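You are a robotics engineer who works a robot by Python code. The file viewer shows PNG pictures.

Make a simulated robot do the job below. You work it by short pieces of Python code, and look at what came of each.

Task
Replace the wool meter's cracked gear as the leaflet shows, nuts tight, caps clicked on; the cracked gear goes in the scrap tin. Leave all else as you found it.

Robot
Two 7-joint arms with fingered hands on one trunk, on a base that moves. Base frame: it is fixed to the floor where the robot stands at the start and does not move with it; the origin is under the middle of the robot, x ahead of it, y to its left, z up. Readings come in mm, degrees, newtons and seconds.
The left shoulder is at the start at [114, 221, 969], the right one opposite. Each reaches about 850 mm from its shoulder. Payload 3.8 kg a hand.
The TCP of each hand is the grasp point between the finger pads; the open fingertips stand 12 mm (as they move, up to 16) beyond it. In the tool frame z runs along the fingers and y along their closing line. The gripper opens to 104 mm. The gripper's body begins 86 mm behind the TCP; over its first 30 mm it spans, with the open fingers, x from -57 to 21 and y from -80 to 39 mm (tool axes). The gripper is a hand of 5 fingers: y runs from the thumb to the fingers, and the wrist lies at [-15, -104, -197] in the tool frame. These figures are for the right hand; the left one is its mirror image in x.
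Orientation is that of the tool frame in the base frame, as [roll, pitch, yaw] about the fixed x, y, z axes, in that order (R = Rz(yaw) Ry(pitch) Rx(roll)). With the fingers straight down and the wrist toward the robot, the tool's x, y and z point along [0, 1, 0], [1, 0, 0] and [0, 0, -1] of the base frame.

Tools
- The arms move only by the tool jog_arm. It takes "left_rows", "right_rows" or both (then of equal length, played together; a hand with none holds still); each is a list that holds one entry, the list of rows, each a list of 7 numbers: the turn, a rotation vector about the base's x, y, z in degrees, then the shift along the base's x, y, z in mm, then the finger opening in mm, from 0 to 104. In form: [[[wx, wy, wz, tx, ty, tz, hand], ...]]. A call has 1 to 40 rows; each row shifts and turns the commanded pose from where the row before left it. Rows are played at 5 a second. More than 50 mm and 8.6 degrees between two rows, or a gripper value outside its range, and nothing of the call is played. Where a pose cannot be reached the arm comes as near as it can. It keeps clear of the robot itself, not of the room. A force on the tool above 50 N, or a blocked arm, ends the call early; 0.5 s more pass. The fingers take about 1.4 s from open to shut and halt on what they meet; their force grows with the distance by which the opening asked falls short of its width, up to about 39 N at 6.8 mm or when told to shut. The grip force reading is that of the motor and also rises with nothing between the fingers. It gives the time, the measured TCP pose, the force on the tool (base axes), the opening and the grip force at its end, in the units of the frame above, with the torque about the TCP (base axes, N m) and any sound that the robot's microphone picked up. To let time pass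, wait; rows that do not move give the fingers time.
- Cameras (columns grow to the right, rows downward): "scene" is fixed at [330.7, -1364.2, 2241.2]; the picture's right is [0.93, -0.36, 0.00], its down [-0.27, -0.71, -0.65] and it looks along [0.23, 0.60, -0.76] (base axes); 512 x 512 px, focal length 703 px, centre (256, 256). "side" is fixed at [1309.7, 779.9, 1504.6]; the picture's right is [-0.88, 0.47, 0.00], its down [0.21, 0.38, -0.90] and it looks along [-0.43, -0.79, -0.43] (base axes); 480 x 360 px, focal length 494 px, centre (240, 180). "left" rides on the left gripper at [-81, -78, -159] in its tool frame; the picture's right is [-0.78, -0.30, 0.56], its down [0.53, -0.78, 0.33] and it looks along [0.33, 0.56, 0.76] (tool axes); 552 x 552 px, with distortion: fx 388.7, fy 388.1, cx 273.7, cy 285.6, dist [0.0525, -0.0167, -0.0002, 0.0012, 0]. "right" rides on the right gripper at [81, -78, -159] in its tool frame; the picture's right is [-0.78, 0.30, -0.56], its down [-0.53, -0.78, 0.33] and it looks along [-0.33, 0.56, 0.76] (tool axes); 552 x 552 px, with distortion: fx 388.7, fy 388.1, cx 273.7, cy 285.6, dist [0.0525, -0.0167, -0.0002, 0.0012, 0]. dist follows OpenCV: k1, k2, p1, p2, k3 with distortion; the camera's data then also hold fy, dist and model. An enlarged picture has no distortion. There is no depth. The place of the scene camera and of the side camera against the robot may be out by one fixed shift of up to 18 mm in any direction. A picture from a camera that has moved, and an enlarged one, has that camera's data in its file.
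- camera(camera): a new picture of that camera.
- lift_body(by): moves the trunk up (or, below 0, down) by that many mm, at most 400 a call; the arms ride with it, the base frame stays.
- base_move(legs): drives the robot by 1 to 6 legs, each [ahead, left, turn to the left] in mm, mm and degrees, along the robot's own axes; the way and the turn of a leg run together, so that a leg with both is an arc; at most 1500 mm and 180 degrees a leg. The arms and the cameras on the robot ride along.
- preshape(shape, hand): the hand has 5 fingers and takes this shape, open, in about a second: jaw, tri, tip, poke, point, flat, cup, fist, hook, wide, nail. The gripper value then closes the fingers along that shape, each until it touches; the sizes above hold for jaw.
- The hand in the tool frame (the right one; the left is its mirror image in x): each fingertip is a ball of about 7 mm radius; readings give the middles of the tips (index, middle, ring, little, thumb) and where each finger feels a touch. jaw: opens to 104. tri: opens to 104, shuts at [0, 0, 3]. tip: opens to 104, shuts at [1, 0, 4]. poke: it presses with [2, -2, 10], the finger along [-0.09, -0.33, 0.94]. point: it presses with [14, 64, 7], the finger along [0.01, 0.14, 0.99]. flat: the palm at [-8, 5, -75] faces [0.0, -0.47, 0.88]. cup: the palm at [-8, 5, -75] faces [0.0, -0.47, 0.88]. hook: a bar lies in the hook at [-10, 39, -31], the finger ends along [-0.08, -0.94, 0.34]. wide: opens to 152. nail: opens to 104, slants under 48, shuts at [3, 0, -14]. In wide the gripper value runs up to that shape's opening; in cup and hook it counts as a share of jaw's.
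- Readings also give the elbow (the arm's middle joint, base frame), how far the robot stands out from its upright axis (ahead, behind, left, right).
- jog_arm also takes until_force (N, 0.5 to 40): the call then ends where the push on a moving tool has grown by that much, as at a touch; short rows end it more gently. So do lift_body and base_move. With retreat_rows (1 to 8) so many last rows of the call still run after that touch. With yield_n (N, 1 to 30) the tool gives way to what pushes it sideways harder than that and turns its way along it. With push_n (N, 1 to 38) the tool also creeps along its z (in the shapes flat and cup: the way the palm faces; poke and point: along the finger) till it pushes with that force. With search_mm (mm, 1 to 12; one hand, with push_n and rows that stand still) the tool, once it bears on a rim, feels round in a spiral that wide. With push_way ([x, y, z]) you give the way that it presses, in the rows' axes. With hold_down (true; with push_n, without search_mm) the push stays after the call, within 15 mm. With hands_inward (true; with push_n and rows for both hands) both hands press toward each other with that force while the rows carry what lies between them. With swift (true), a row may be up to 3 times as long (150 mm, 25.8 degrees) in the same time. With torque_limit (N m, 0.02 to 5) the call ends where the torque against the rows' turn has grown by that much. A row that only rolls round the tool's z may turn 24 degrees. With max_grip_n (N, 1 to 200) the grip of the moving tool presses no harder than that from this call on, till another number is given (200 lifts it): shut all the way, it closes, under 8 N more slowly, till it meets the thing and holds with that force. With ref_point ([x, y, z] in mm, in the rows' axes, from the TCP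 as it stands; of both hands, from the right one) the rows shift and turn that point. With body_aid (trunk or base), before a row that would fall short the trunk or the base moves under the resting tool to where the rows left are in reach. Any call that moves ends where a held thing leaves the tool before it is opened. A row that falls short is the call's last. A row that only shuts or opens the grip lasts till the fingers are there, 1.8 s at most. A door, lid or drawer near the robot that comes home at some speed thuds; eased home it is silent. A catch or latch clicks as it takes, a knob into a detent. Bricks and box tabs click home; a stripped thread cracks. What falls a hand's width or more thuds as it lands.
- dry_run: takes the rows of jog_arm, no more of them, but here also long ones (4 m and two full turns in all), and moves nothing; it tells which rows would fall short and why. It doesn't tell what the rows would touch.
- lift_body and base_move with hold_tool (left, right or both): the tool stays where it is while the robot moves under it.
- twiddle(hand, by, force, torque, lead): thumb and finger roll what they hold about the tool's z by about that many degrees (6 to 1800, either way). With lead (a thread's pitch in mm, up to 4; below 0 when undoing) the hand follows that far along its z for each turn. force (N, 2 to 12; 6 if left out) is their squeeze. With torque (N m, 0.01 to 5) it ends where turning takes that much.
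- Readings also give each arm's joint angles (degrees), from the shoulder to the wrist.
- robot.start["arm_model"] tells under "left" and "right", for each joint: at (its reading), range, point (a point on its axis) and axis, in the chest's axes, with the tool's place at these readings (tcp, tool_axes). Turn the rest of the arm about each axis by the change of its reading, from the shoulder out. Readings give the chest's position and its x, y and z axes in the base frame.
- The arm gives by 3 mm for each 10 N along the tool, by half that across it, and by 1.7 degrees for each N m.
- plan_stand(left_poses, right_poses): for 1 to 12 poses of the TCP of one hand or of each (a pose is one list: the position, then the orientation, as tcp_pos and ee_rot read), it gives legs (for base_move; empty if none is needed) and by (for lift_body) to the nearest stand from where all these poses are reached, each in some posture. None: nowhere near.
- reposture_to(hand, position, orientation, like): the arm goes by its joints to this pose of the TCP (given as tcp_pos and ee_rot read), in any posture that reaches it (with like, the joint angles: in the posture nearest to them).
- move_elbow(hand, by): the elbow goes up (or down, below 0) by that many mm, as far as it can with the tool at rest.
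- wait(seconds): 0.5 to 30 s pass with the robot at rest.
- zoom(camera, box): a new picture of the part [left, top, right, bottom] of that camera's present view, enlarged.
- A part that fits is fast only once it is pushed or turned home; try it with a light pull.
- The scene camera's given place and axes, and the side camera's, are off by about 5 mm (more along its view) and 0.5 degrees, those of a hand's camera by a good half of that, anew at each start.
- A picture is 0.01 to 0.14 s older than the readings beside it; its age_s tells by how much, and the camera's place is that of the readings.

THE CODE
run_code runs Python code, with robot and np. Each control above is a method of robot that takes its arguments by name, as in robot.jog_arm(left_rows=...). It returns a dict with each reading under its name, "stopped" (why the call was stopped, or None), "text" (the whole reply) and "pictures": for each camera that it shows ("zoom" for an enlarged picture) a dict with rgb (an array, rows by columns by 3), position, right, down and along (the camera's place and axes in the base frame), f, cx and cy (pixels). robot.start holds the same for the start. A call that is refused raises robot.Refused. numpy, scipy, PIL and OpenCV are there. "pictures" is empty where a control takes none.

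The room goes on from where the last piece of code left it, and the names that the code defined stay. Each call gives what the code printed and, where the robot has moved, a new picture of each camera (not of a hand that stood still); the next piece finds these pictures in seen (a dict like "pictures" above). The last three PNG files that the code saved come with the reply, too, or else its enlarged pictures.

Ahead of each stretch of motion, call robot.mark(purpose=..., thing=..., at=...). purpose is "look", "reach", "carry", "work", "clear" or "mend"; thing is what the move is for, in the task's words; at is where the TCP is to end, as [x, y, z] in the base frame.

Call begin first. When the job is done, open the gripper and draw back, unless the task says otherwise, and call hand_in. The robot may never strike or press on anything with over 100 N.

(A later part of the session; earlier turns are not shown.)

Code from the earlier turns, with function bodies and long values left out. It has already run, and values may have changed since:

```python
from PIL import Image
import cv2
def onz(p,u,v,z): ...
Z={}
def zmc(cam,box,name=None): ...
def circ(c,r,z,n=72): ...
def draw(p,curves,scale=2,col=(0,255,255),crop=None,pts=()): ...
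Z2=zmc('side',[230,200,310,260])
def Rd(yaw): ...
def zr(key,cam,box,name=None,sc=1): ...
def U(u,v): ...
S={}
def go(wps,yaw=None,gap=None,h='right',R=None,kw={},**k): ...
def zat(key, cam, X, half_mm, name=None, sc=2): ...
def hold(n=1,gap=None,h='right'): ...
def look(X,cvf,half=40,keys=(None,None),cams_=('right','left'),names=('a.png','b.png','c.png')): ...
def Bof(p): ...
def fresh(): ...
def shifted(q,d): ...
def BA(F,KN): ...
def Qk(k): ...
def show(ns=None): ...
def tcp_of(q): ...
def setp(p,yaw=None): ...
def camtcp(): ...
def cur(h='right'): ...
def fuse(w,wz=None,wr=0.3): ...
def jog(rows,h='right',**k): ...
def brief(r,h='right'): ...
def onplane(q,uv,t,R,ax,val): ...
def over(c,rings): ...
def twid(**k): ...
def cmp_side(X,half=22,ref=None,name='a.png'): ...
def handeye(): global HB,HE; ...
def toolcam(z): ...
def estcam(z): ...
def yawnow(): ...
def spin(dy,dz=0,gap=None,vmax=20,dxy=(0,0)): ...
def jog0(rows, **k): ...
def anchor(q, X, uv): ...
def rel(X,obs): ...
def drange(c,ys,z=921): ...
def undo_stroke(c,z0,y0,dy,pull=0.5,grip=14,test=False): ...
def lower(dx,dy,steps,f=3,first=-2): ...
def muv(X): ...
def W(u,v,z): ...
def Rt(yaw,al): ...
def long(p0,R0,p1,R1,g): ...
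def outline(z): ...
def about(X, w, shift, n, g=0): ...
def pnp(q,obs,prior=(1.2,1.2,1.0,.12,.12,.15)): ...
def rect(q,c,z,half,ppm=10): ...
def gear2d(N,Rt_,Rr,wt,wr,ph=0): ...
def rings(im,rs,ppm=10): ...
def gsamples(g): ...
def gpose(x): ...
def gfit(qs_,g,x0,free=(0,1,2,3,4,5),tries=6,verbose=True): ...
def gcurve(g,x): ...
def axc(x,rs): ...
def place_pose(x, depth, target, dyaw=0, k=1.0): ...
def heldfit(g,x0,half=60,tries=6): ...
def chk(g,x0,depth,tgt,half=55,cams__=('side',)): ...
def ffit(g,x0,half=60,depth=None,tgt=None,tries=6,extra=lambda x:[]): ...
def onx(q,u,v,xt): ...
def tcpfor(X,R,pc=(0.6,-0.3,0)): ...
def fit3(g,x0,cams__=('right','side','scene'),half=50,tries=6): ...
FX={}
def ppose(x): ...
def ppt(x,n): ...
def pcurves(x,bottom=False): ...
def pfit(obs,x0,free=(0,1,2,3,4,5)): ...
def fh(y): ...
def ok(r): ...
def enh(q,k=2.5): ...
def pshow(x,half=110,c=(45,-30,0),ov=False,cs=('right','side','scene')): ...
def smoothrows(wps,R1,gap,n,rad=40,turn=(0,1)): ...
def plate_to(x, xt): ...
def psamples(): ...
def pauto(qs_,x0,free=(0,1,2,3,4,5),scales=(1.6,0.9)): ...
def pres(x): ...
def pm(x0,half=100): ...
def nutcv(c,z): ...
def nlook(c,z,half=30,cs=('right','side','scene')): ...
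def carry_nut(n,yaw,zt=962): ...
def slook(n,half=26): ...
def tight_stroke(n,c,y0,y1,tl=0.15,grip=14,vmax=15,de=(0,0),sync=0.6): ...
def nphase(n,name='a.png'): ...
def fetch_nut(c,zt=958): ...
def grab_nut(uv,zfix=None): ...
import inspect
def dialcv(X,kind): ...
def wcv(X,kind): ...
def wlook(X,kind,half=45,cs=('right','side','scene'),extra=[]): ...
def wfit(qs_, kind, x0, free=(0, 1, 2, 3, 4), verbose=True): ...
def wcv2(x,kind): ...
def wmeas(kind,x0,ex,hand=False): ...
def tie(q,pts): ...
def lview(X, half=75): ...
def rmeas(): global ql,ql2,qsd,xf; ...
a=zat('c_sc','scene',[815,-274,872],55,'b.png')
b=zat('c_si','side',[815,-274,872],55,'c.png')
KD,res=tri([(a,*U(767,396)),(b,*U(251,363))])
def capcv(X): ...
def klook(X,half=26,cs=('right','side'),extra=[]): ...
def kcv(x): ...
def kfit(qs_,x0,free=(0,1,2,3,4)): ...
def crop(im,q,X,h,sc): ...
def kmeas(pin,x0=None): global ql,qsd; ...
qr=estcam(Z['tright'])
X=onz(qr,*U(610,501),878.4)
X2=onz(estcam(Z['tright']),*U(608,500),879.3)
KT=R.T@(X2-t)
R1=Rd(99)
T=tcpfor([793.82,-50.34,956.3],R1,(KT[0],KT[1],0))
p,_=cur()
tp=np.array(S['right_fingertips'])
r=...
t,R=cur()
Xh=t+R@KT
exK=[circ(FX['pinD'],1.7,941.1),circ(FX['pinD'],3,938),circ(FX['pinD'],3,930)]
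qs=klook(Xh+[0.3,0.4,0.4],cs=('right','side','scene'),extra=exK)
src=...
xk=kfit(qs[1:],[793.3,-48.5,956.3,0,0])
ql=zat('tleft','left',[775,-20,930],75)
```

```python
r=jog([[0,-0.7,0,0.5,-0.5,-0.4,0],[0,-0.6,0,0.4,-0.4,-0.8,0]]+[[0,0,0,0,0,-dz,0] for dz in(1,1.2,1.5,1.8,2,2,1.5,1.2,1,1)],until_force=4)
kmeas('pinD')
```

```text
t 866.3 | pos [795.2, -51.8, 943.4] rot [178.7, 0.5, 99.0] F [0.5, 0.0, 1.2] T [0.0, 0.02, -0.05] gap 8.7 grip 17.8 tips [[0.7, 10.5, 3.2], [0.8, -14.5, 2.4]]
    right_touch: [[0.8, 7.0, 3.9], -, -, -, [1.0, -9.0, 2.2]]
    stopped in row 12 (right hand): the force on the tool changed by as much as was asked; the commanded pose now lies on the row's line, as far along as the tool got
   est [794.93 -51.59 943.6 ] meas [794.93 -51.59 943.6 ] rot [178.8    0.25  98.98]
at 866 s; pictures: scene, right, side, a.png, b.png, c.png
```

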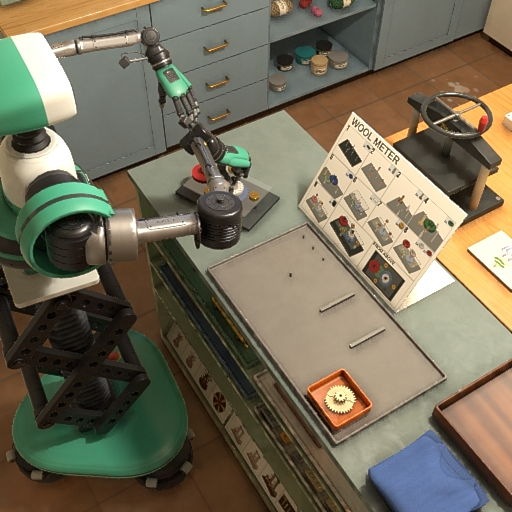

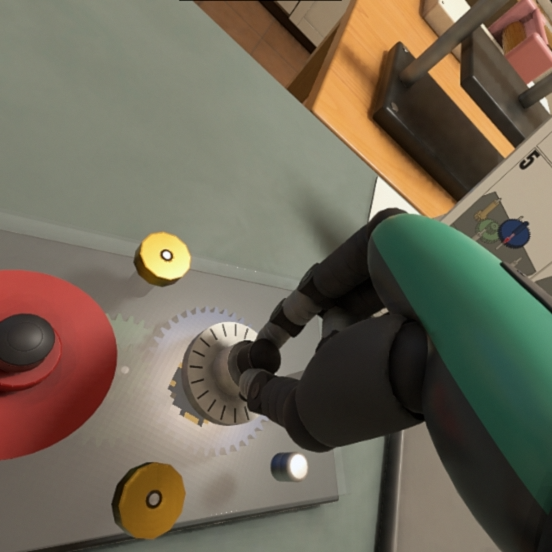

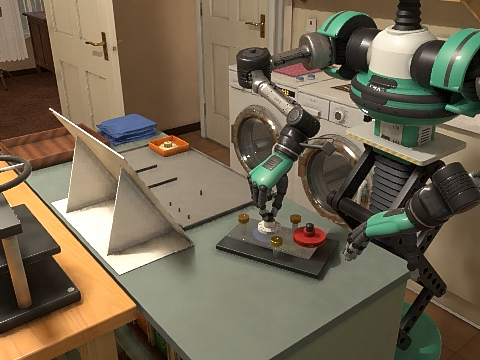

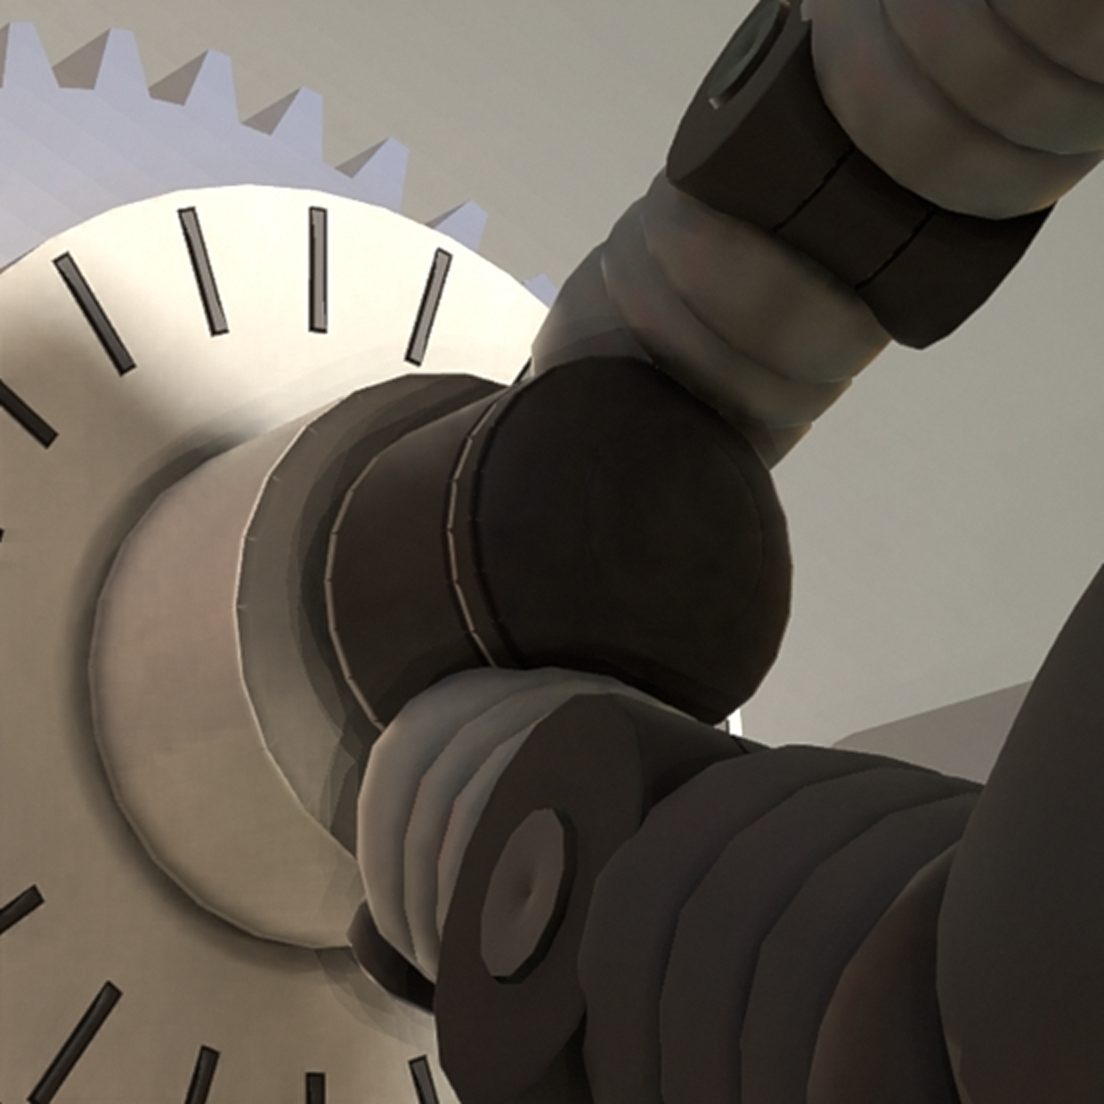

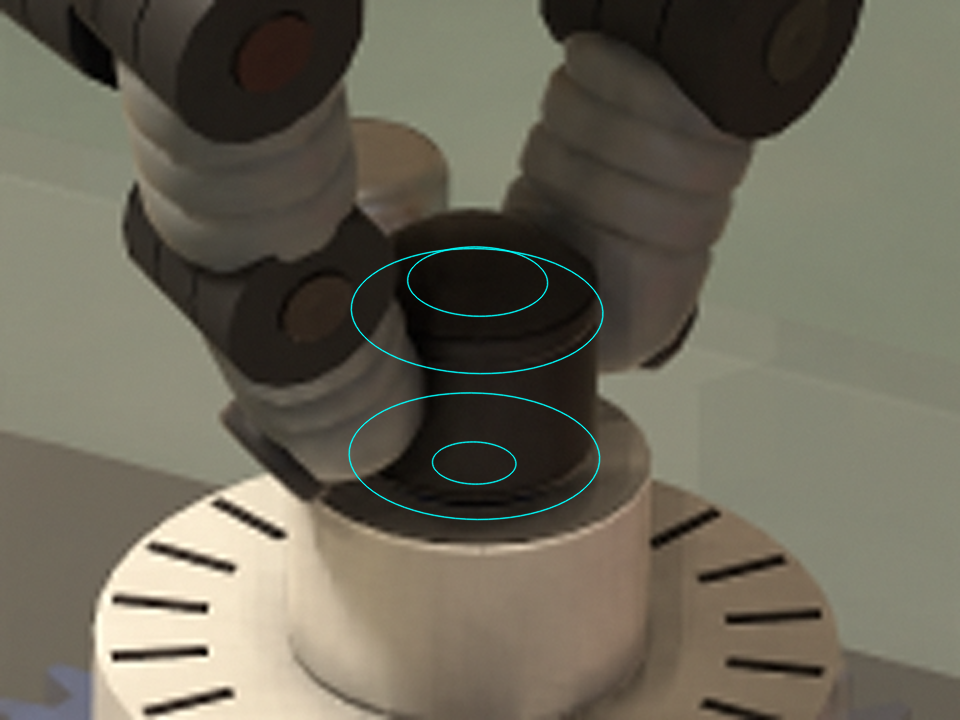

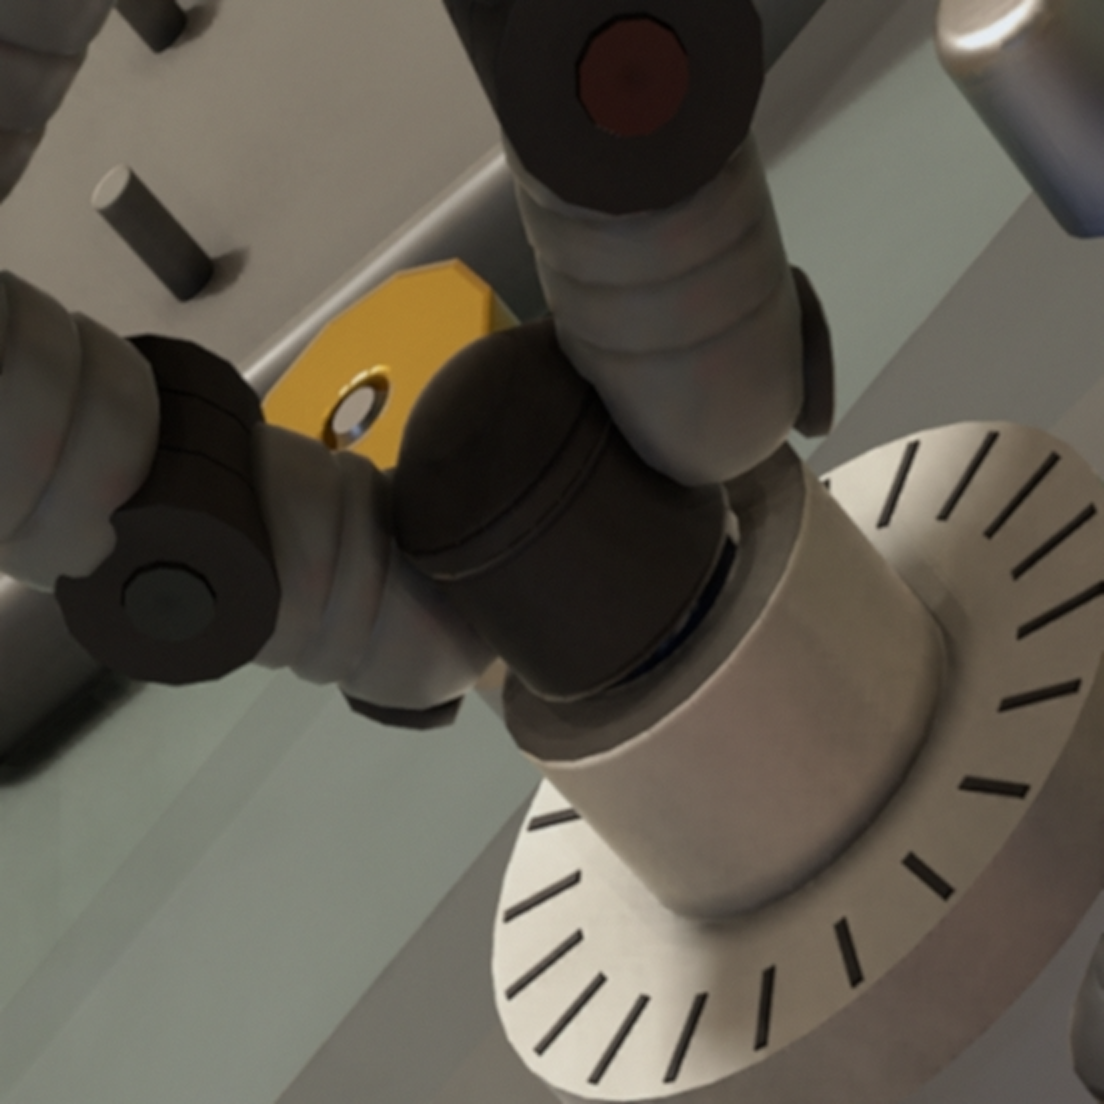

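```python
p,_=cur();robot.mark(purpose='work',thing='second black cap, press till it clicks',at=[p[0],p[1],942])
r=jog0([[0,0,0,0,0,-1,0] for i in range(8)],until_force=20)
snap=[l for l in r['text'].split('\n') if 'heard' in l];print(snap)
if snap and not r['stopped']:
    robot.mark(purpose='work',thing='second black cap, light pull to check it',at=[p[0],p[1],942.8])
    r=jog0([[0,0,0,0,0,dz,0] for dz in(1.5,2.2,2,1.4,0.9,0.6)])
    print([l for l in r['text'].split('\n') if 'heard' in l])
cmp_side([794.2,-49.6,938],half=22,name='a.png')
```

```text
t 868.1 | pos [795.3, -51.6, 941.5] rot [178.5, 0.2, 99.0] F [-1.9, -1.3, 10.3] T [-0.02, 0.0, -0.02] gap 9.1 grip 18.1 tips [[0.7, 10.5, 3.2], [0.6, -13.3, 2.9]]
    right_touch: [[0.9, 6.6, 4.1], -, -, -, [-0.7, -9.5, 2.4]]
    heard: snap
['heard: snap']
t 869.5 | pos [794.8, -51.4, 943.4] rot [178.7, 0.4, 99.0] F [-0.5, 2.6, -0.7] T [-0.01, 0.0, 0.0] gap 9.0 grip 18.0 tips [[0.7, 10.5, 3.2], [0.6, -13.3, 2.9]]
    right_touch: [[0.5, 6.8, 2.9], -, -, -, [-0.7, -10.4, 1.9]]
[]
at 869 s; pictures: scene, side, a.png
```

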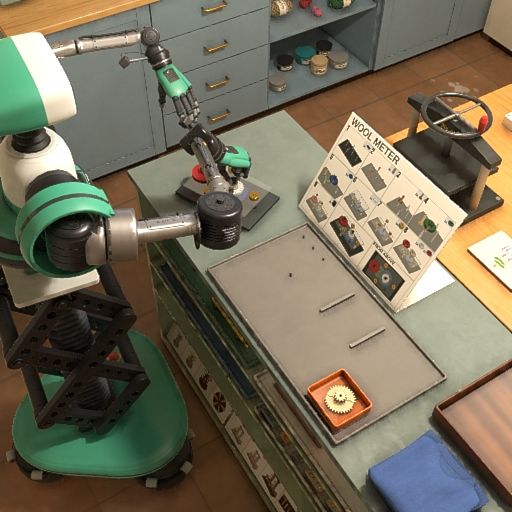

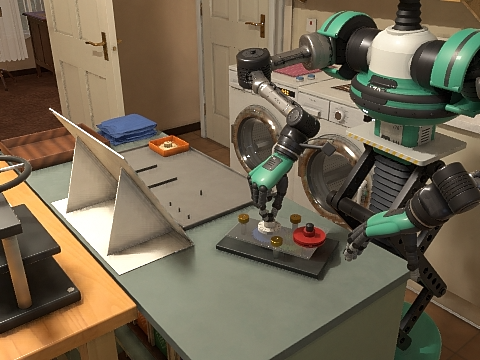

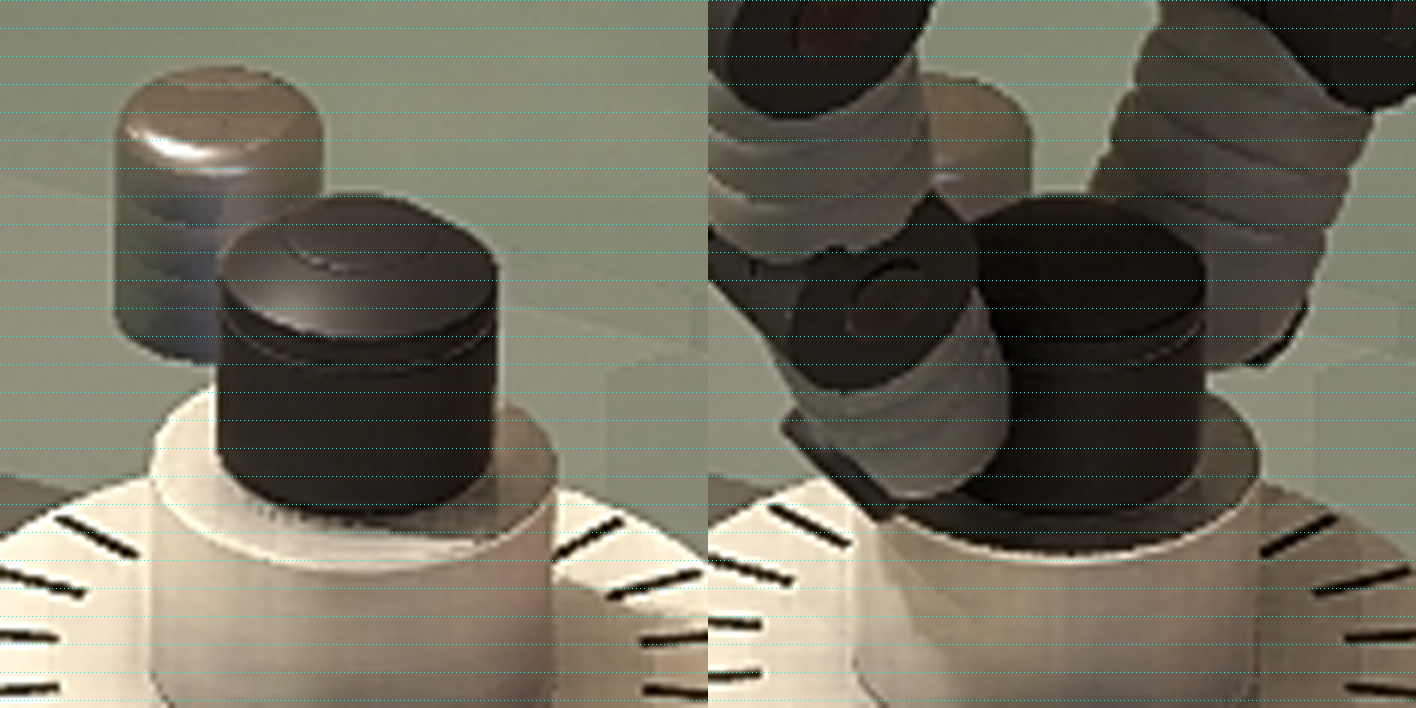

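```python
r=jog0([[0,0,0,0,0,0.7,0],[0,0,0,0,0,0.6,0]])
print([l for l in r['text'].split('\n') if 'heard' in l])
cmp_side([794.2,-49.6,938],half=22,name='a.png')
print(S['left_tcp_pos'],robot.start.get('right_tcp_pos'),robot.start.get('right_ee_rot'))
```

```text
t 869.9 | pos [794.8, -51.4, 943.7] rot [178.9, 0.4, 99.0] F [-1.7, 1.8, -5.5] T [0.01, -0.04, 0.01] gap 9.0 grip 18.2 tips [[0.7, 10.5, 3.2], [0.6, -13.3, 2.9]]
    right_touch: [[0.8, 7.2, 3.3], -, -, -, [0.4, -10.8, 1.6]]
[]
[719.7, 240.4, 964.4] [468.6, -193.2, 1045.7] [180.0, 0.0, 90.0]
at 870 s; pictures: scene, side, a.png
```

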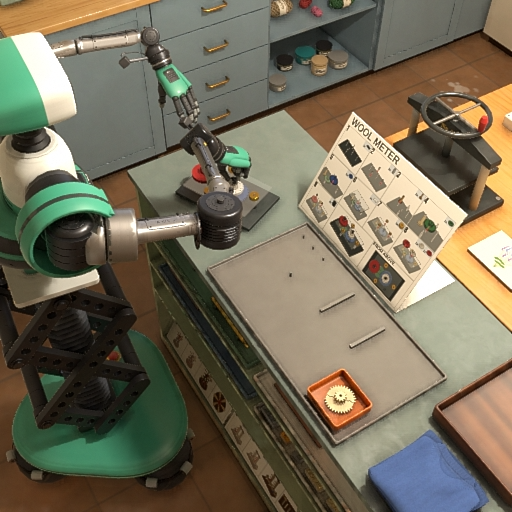

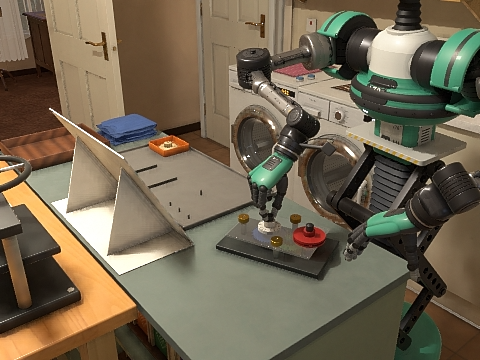

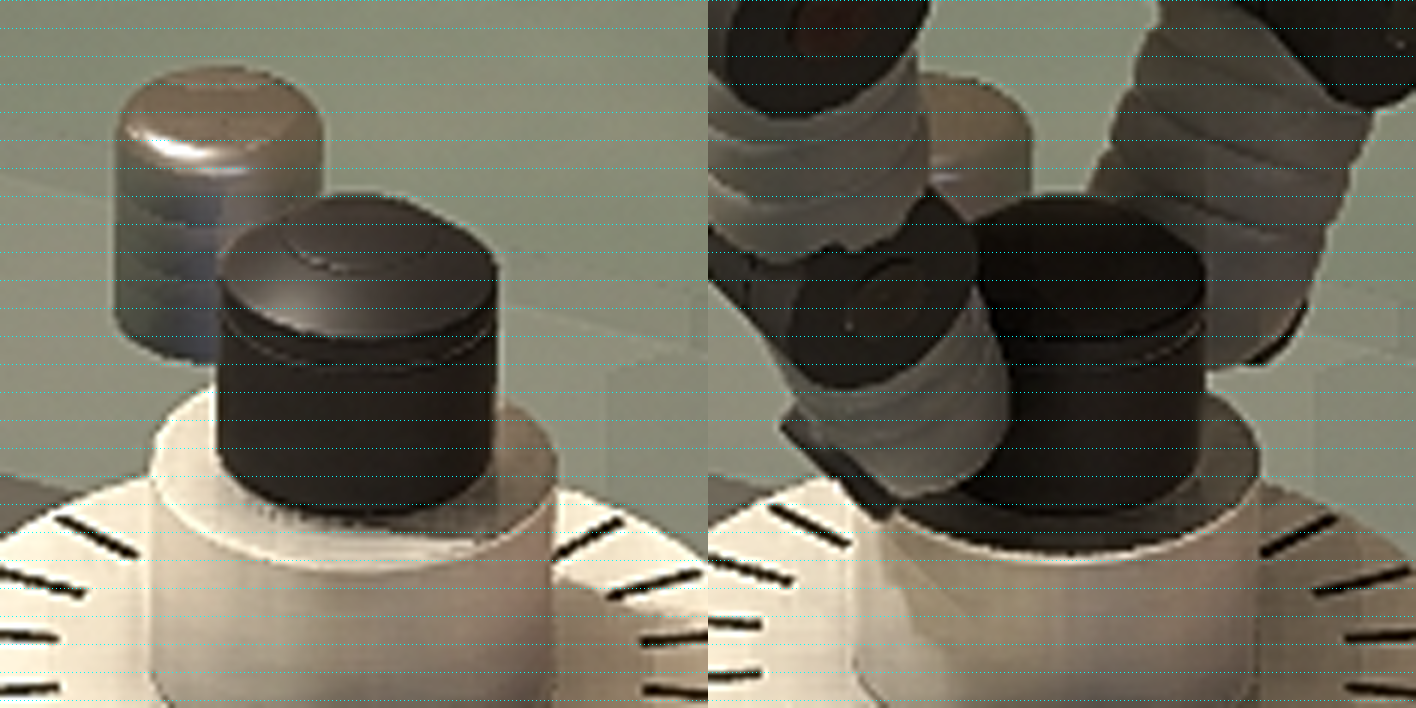

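```python
p,_=cur();T=[720,-330,1060]
robot.mark(purpose='clear',thing='second black cap and the wool meter',at=T)
r=jog0(hold(1,30))
if r['stopped']: r=jog0(hold(1,30))
fuse(0.7,0.7,0.7);p,_=cur()
r=go([[p[0],p[1],1010],T],99,80,rad=35,gw=(0.2,0.9))
now=zmc('side',[230,200,310,260])
Image.fromarray(np.vstack([cv2.resize(x['rgb'],None,fx=2,fy=2,interpolation=cv2.INTER_CUBIC) for x in(Z2,now)])).save('a.png')
q=zat('fs','scene',[775,-30,900],125,'b.png');q=zat('fl','left',[775,-30,900],110,'c.png')
```

```text
t 872.5 | pos [795.1, -51.4, 943.5] rot [178.7, 0.3, 99.0] F [0.1, 0.3, 0.1] T [0.01, 0.01, 0.0] gap 30.2 grip 0.0 tips [[-0.2, 22.5, 4.0], [0.0, -23.7, 2.5]]
    right_mean force: [-0.23, 0.09, -0.27]
   est [795.22 -51.39 943.84] meas [795.34 -51.31 943.14] rot [178.73   0.28  98.99]
t 875.4 | pos [721.2, -329.8, 1062.8] rot [179.9, -0.2, 99.1] F [0.1, 0.2, 0.1] T [0.0, 0.01, -0.01] gap 81.4 grip 0.1 tips [[-0.3, 46.8, 4.4], [-0.6, -46.1, 3.4]]
   est [ 720.16 -329.95 1060.55] meas [ 720.64 -329.8  1062.21] rot [179.97  -0.06  99.03]
at 875 s; pictures: scene, right, side, a.png, b.png, c.png
```

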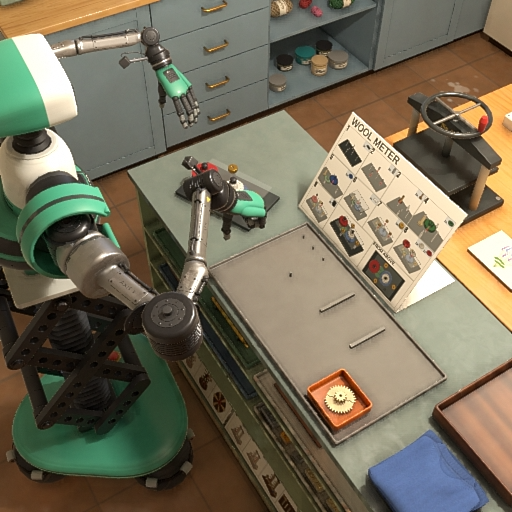

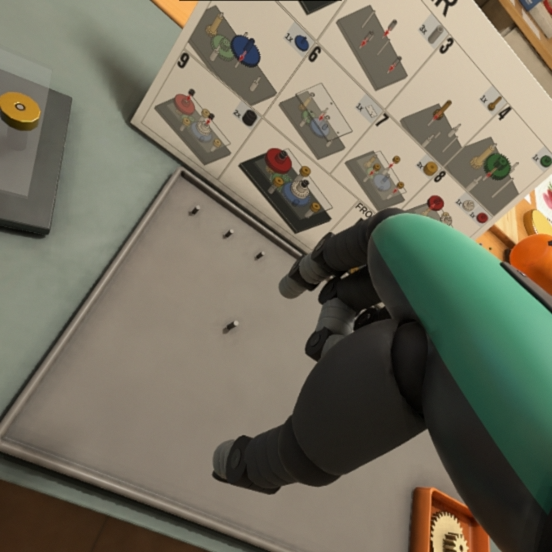

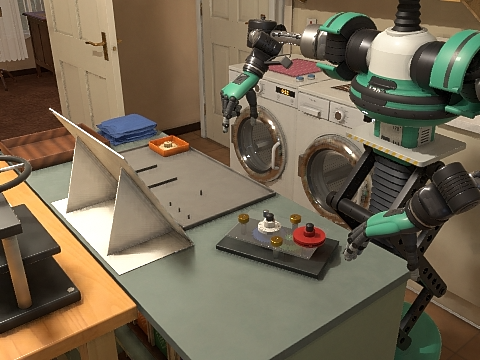

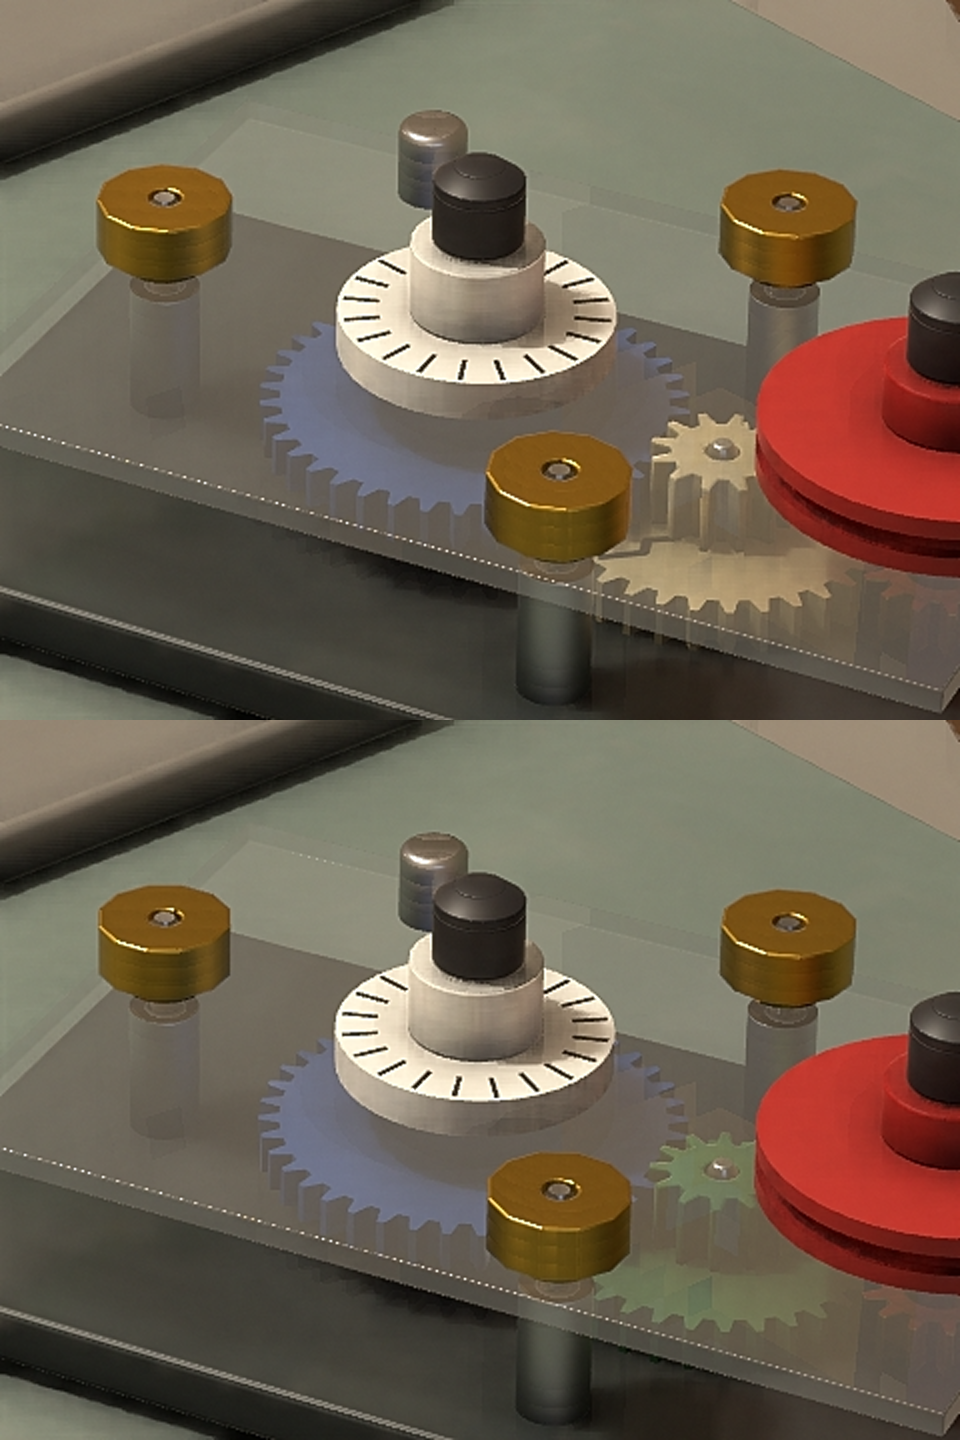

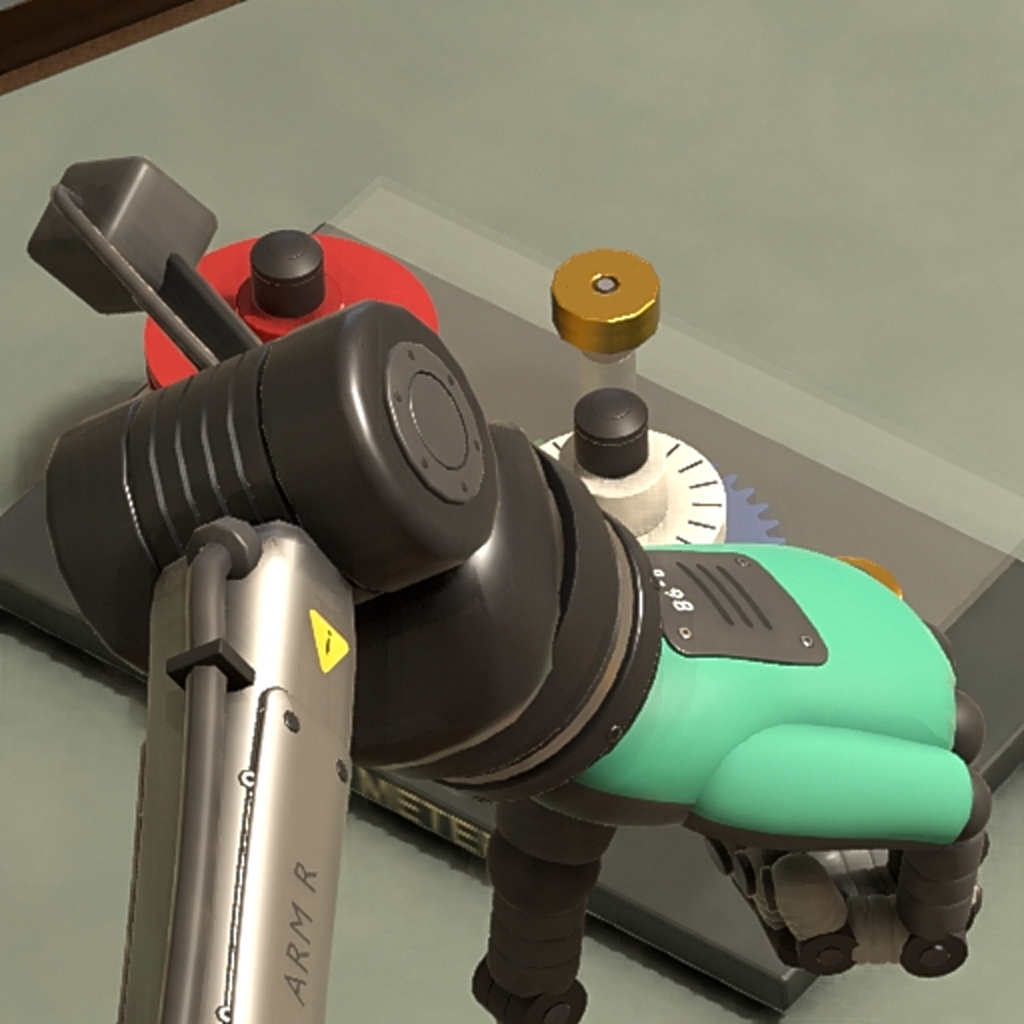

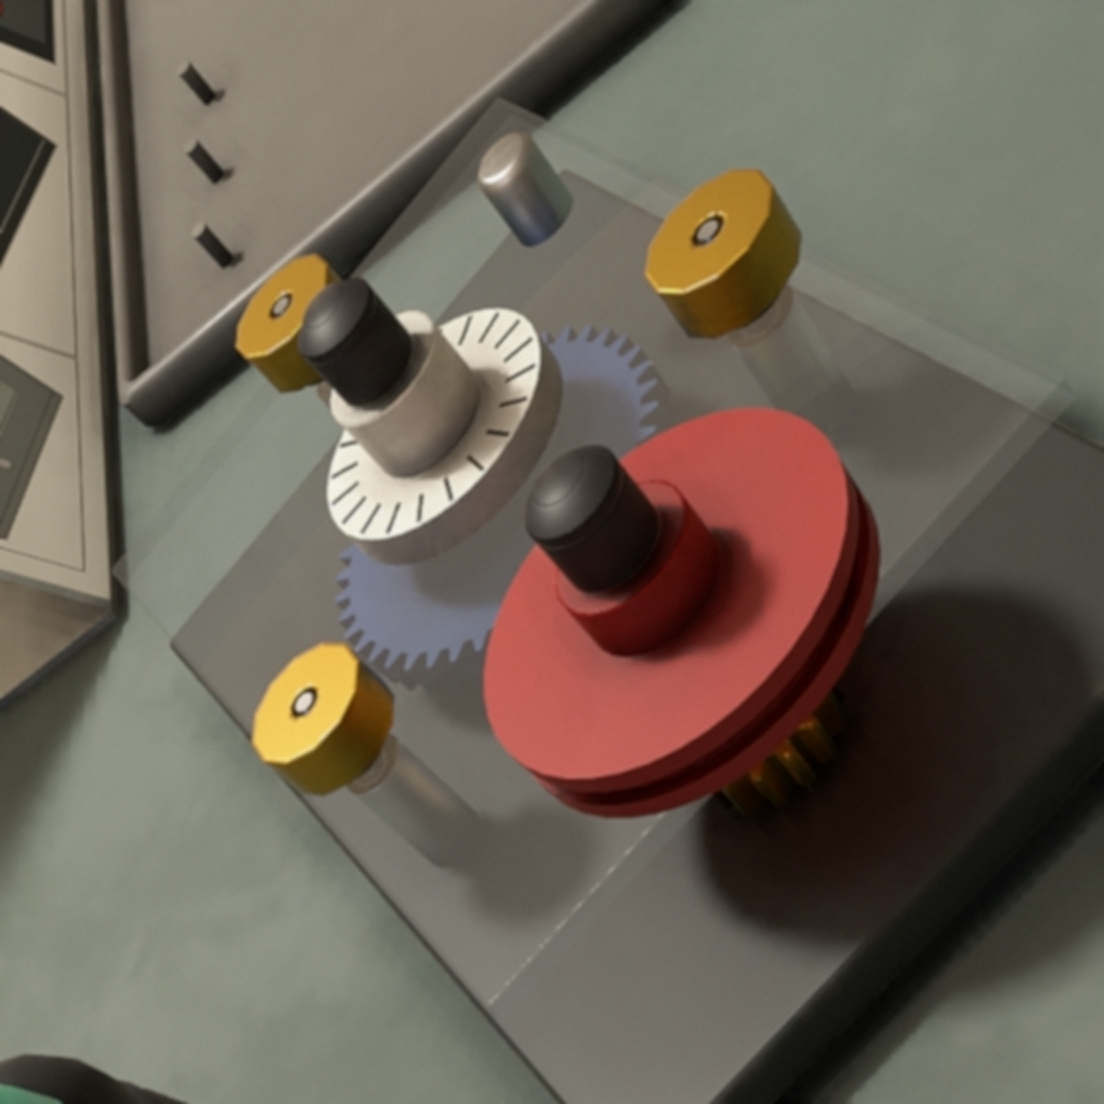

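```python
s0=robot.start['pictures'];n1=robot.camera(camera='scene')['pictures']['scene'];n2=robot.camera(camera='side')['pictures']['side']
Image.fromarray(np.hstack([s0['scene']['rgb'],n1['rgb']])).resize((1536,768),Image.LANCZOS).save('a.png')
Image.fromarray(np.hstack([s0['side']['rgb'],n2['rgb']])).resize((1536,576),Image.LANCZOS).save('b.png')
z=zr('tin2','scene',[295,355,385,445],'c.png',2)
```

```text
at 875 s; pictures: a.png, b.png, c.png
```

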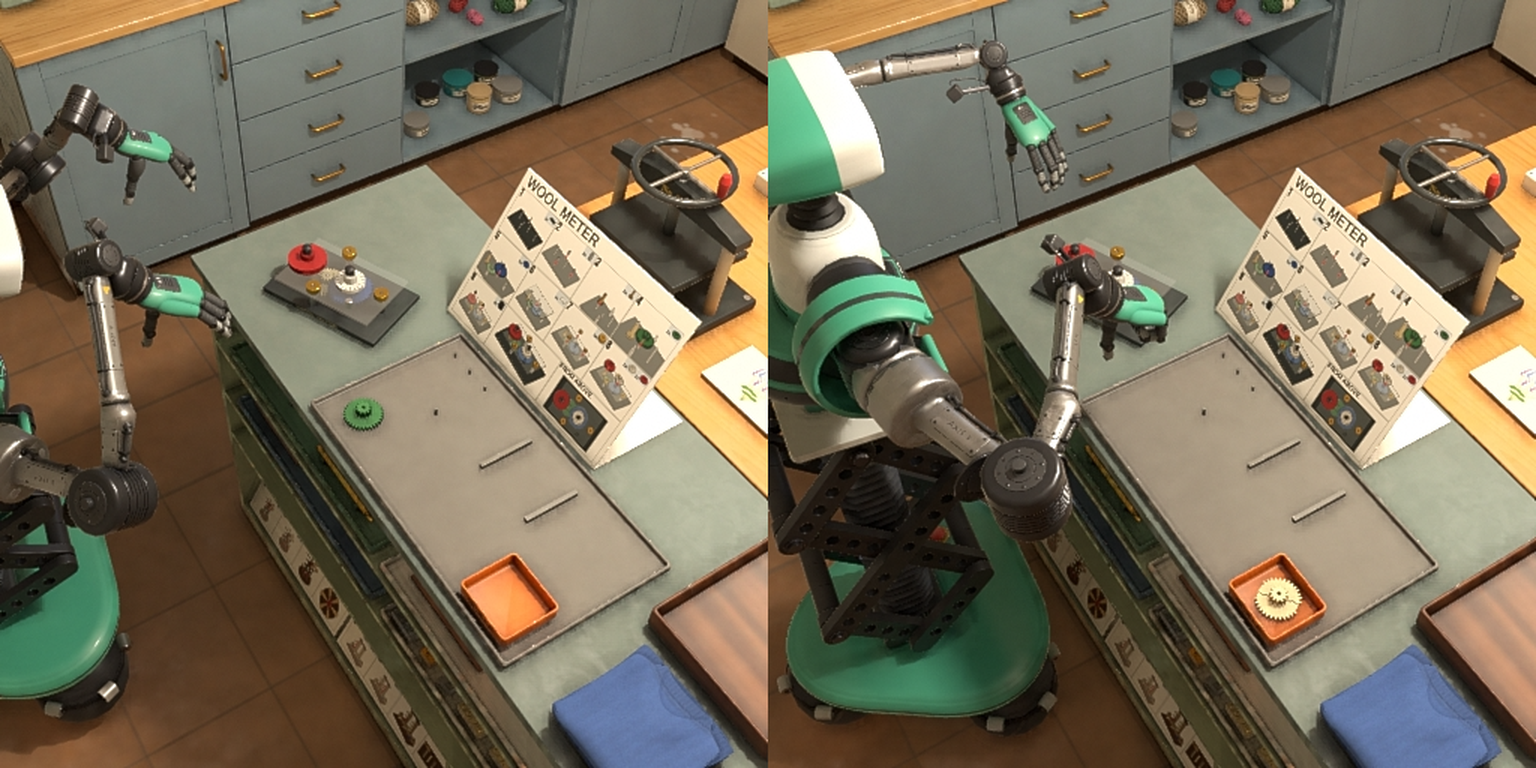

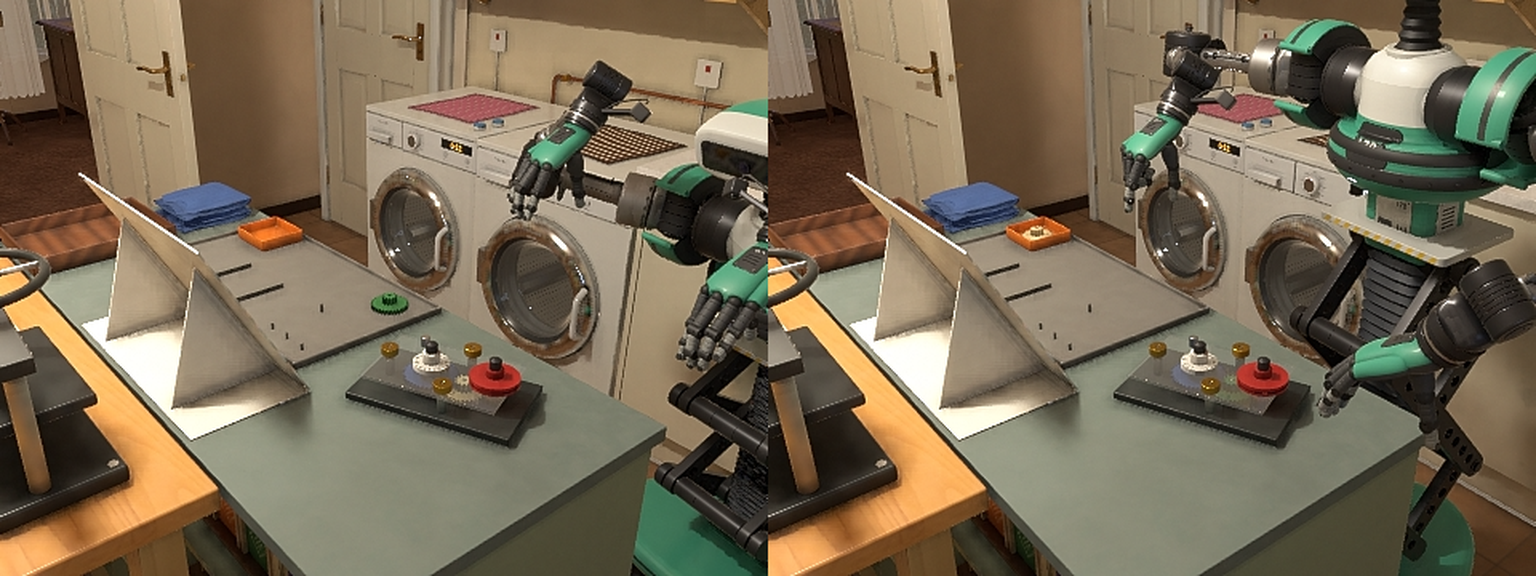

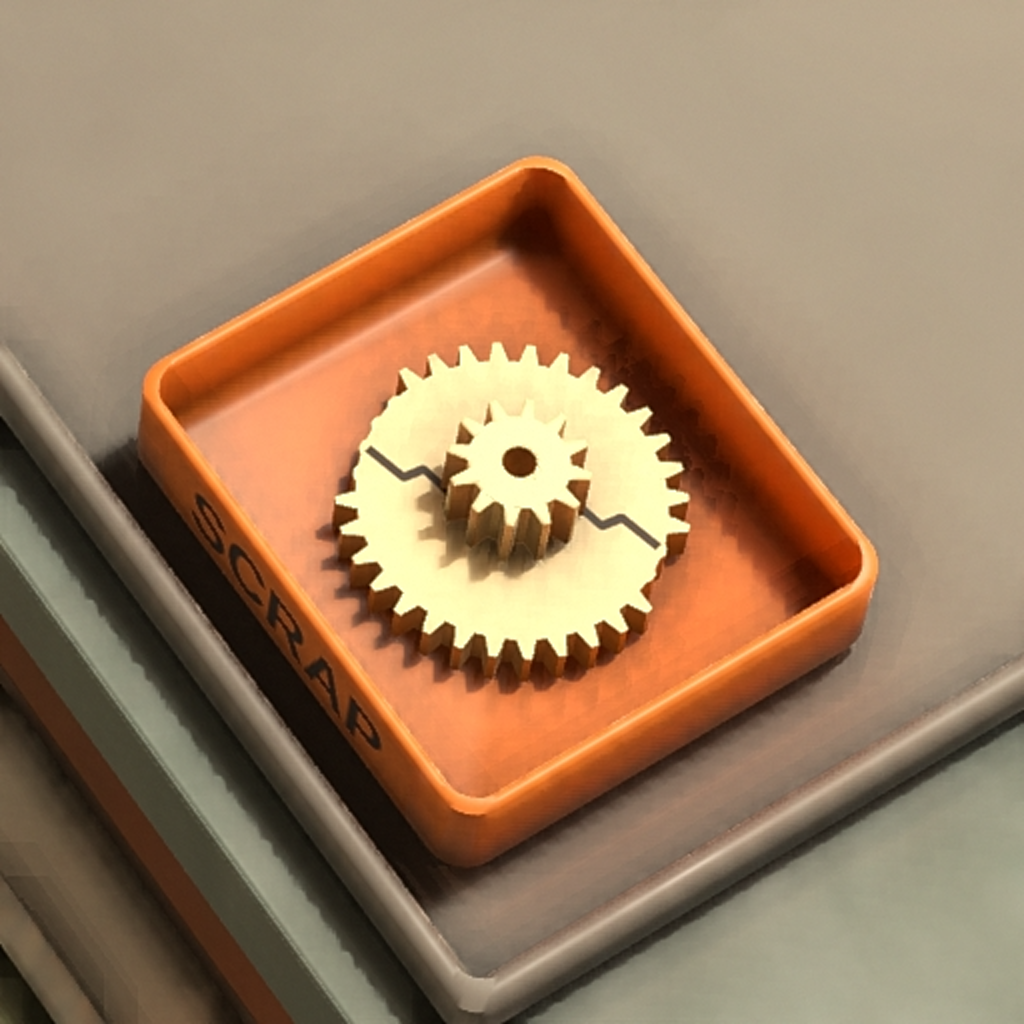

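Request:
hand_in()

```text
Handed in.
```

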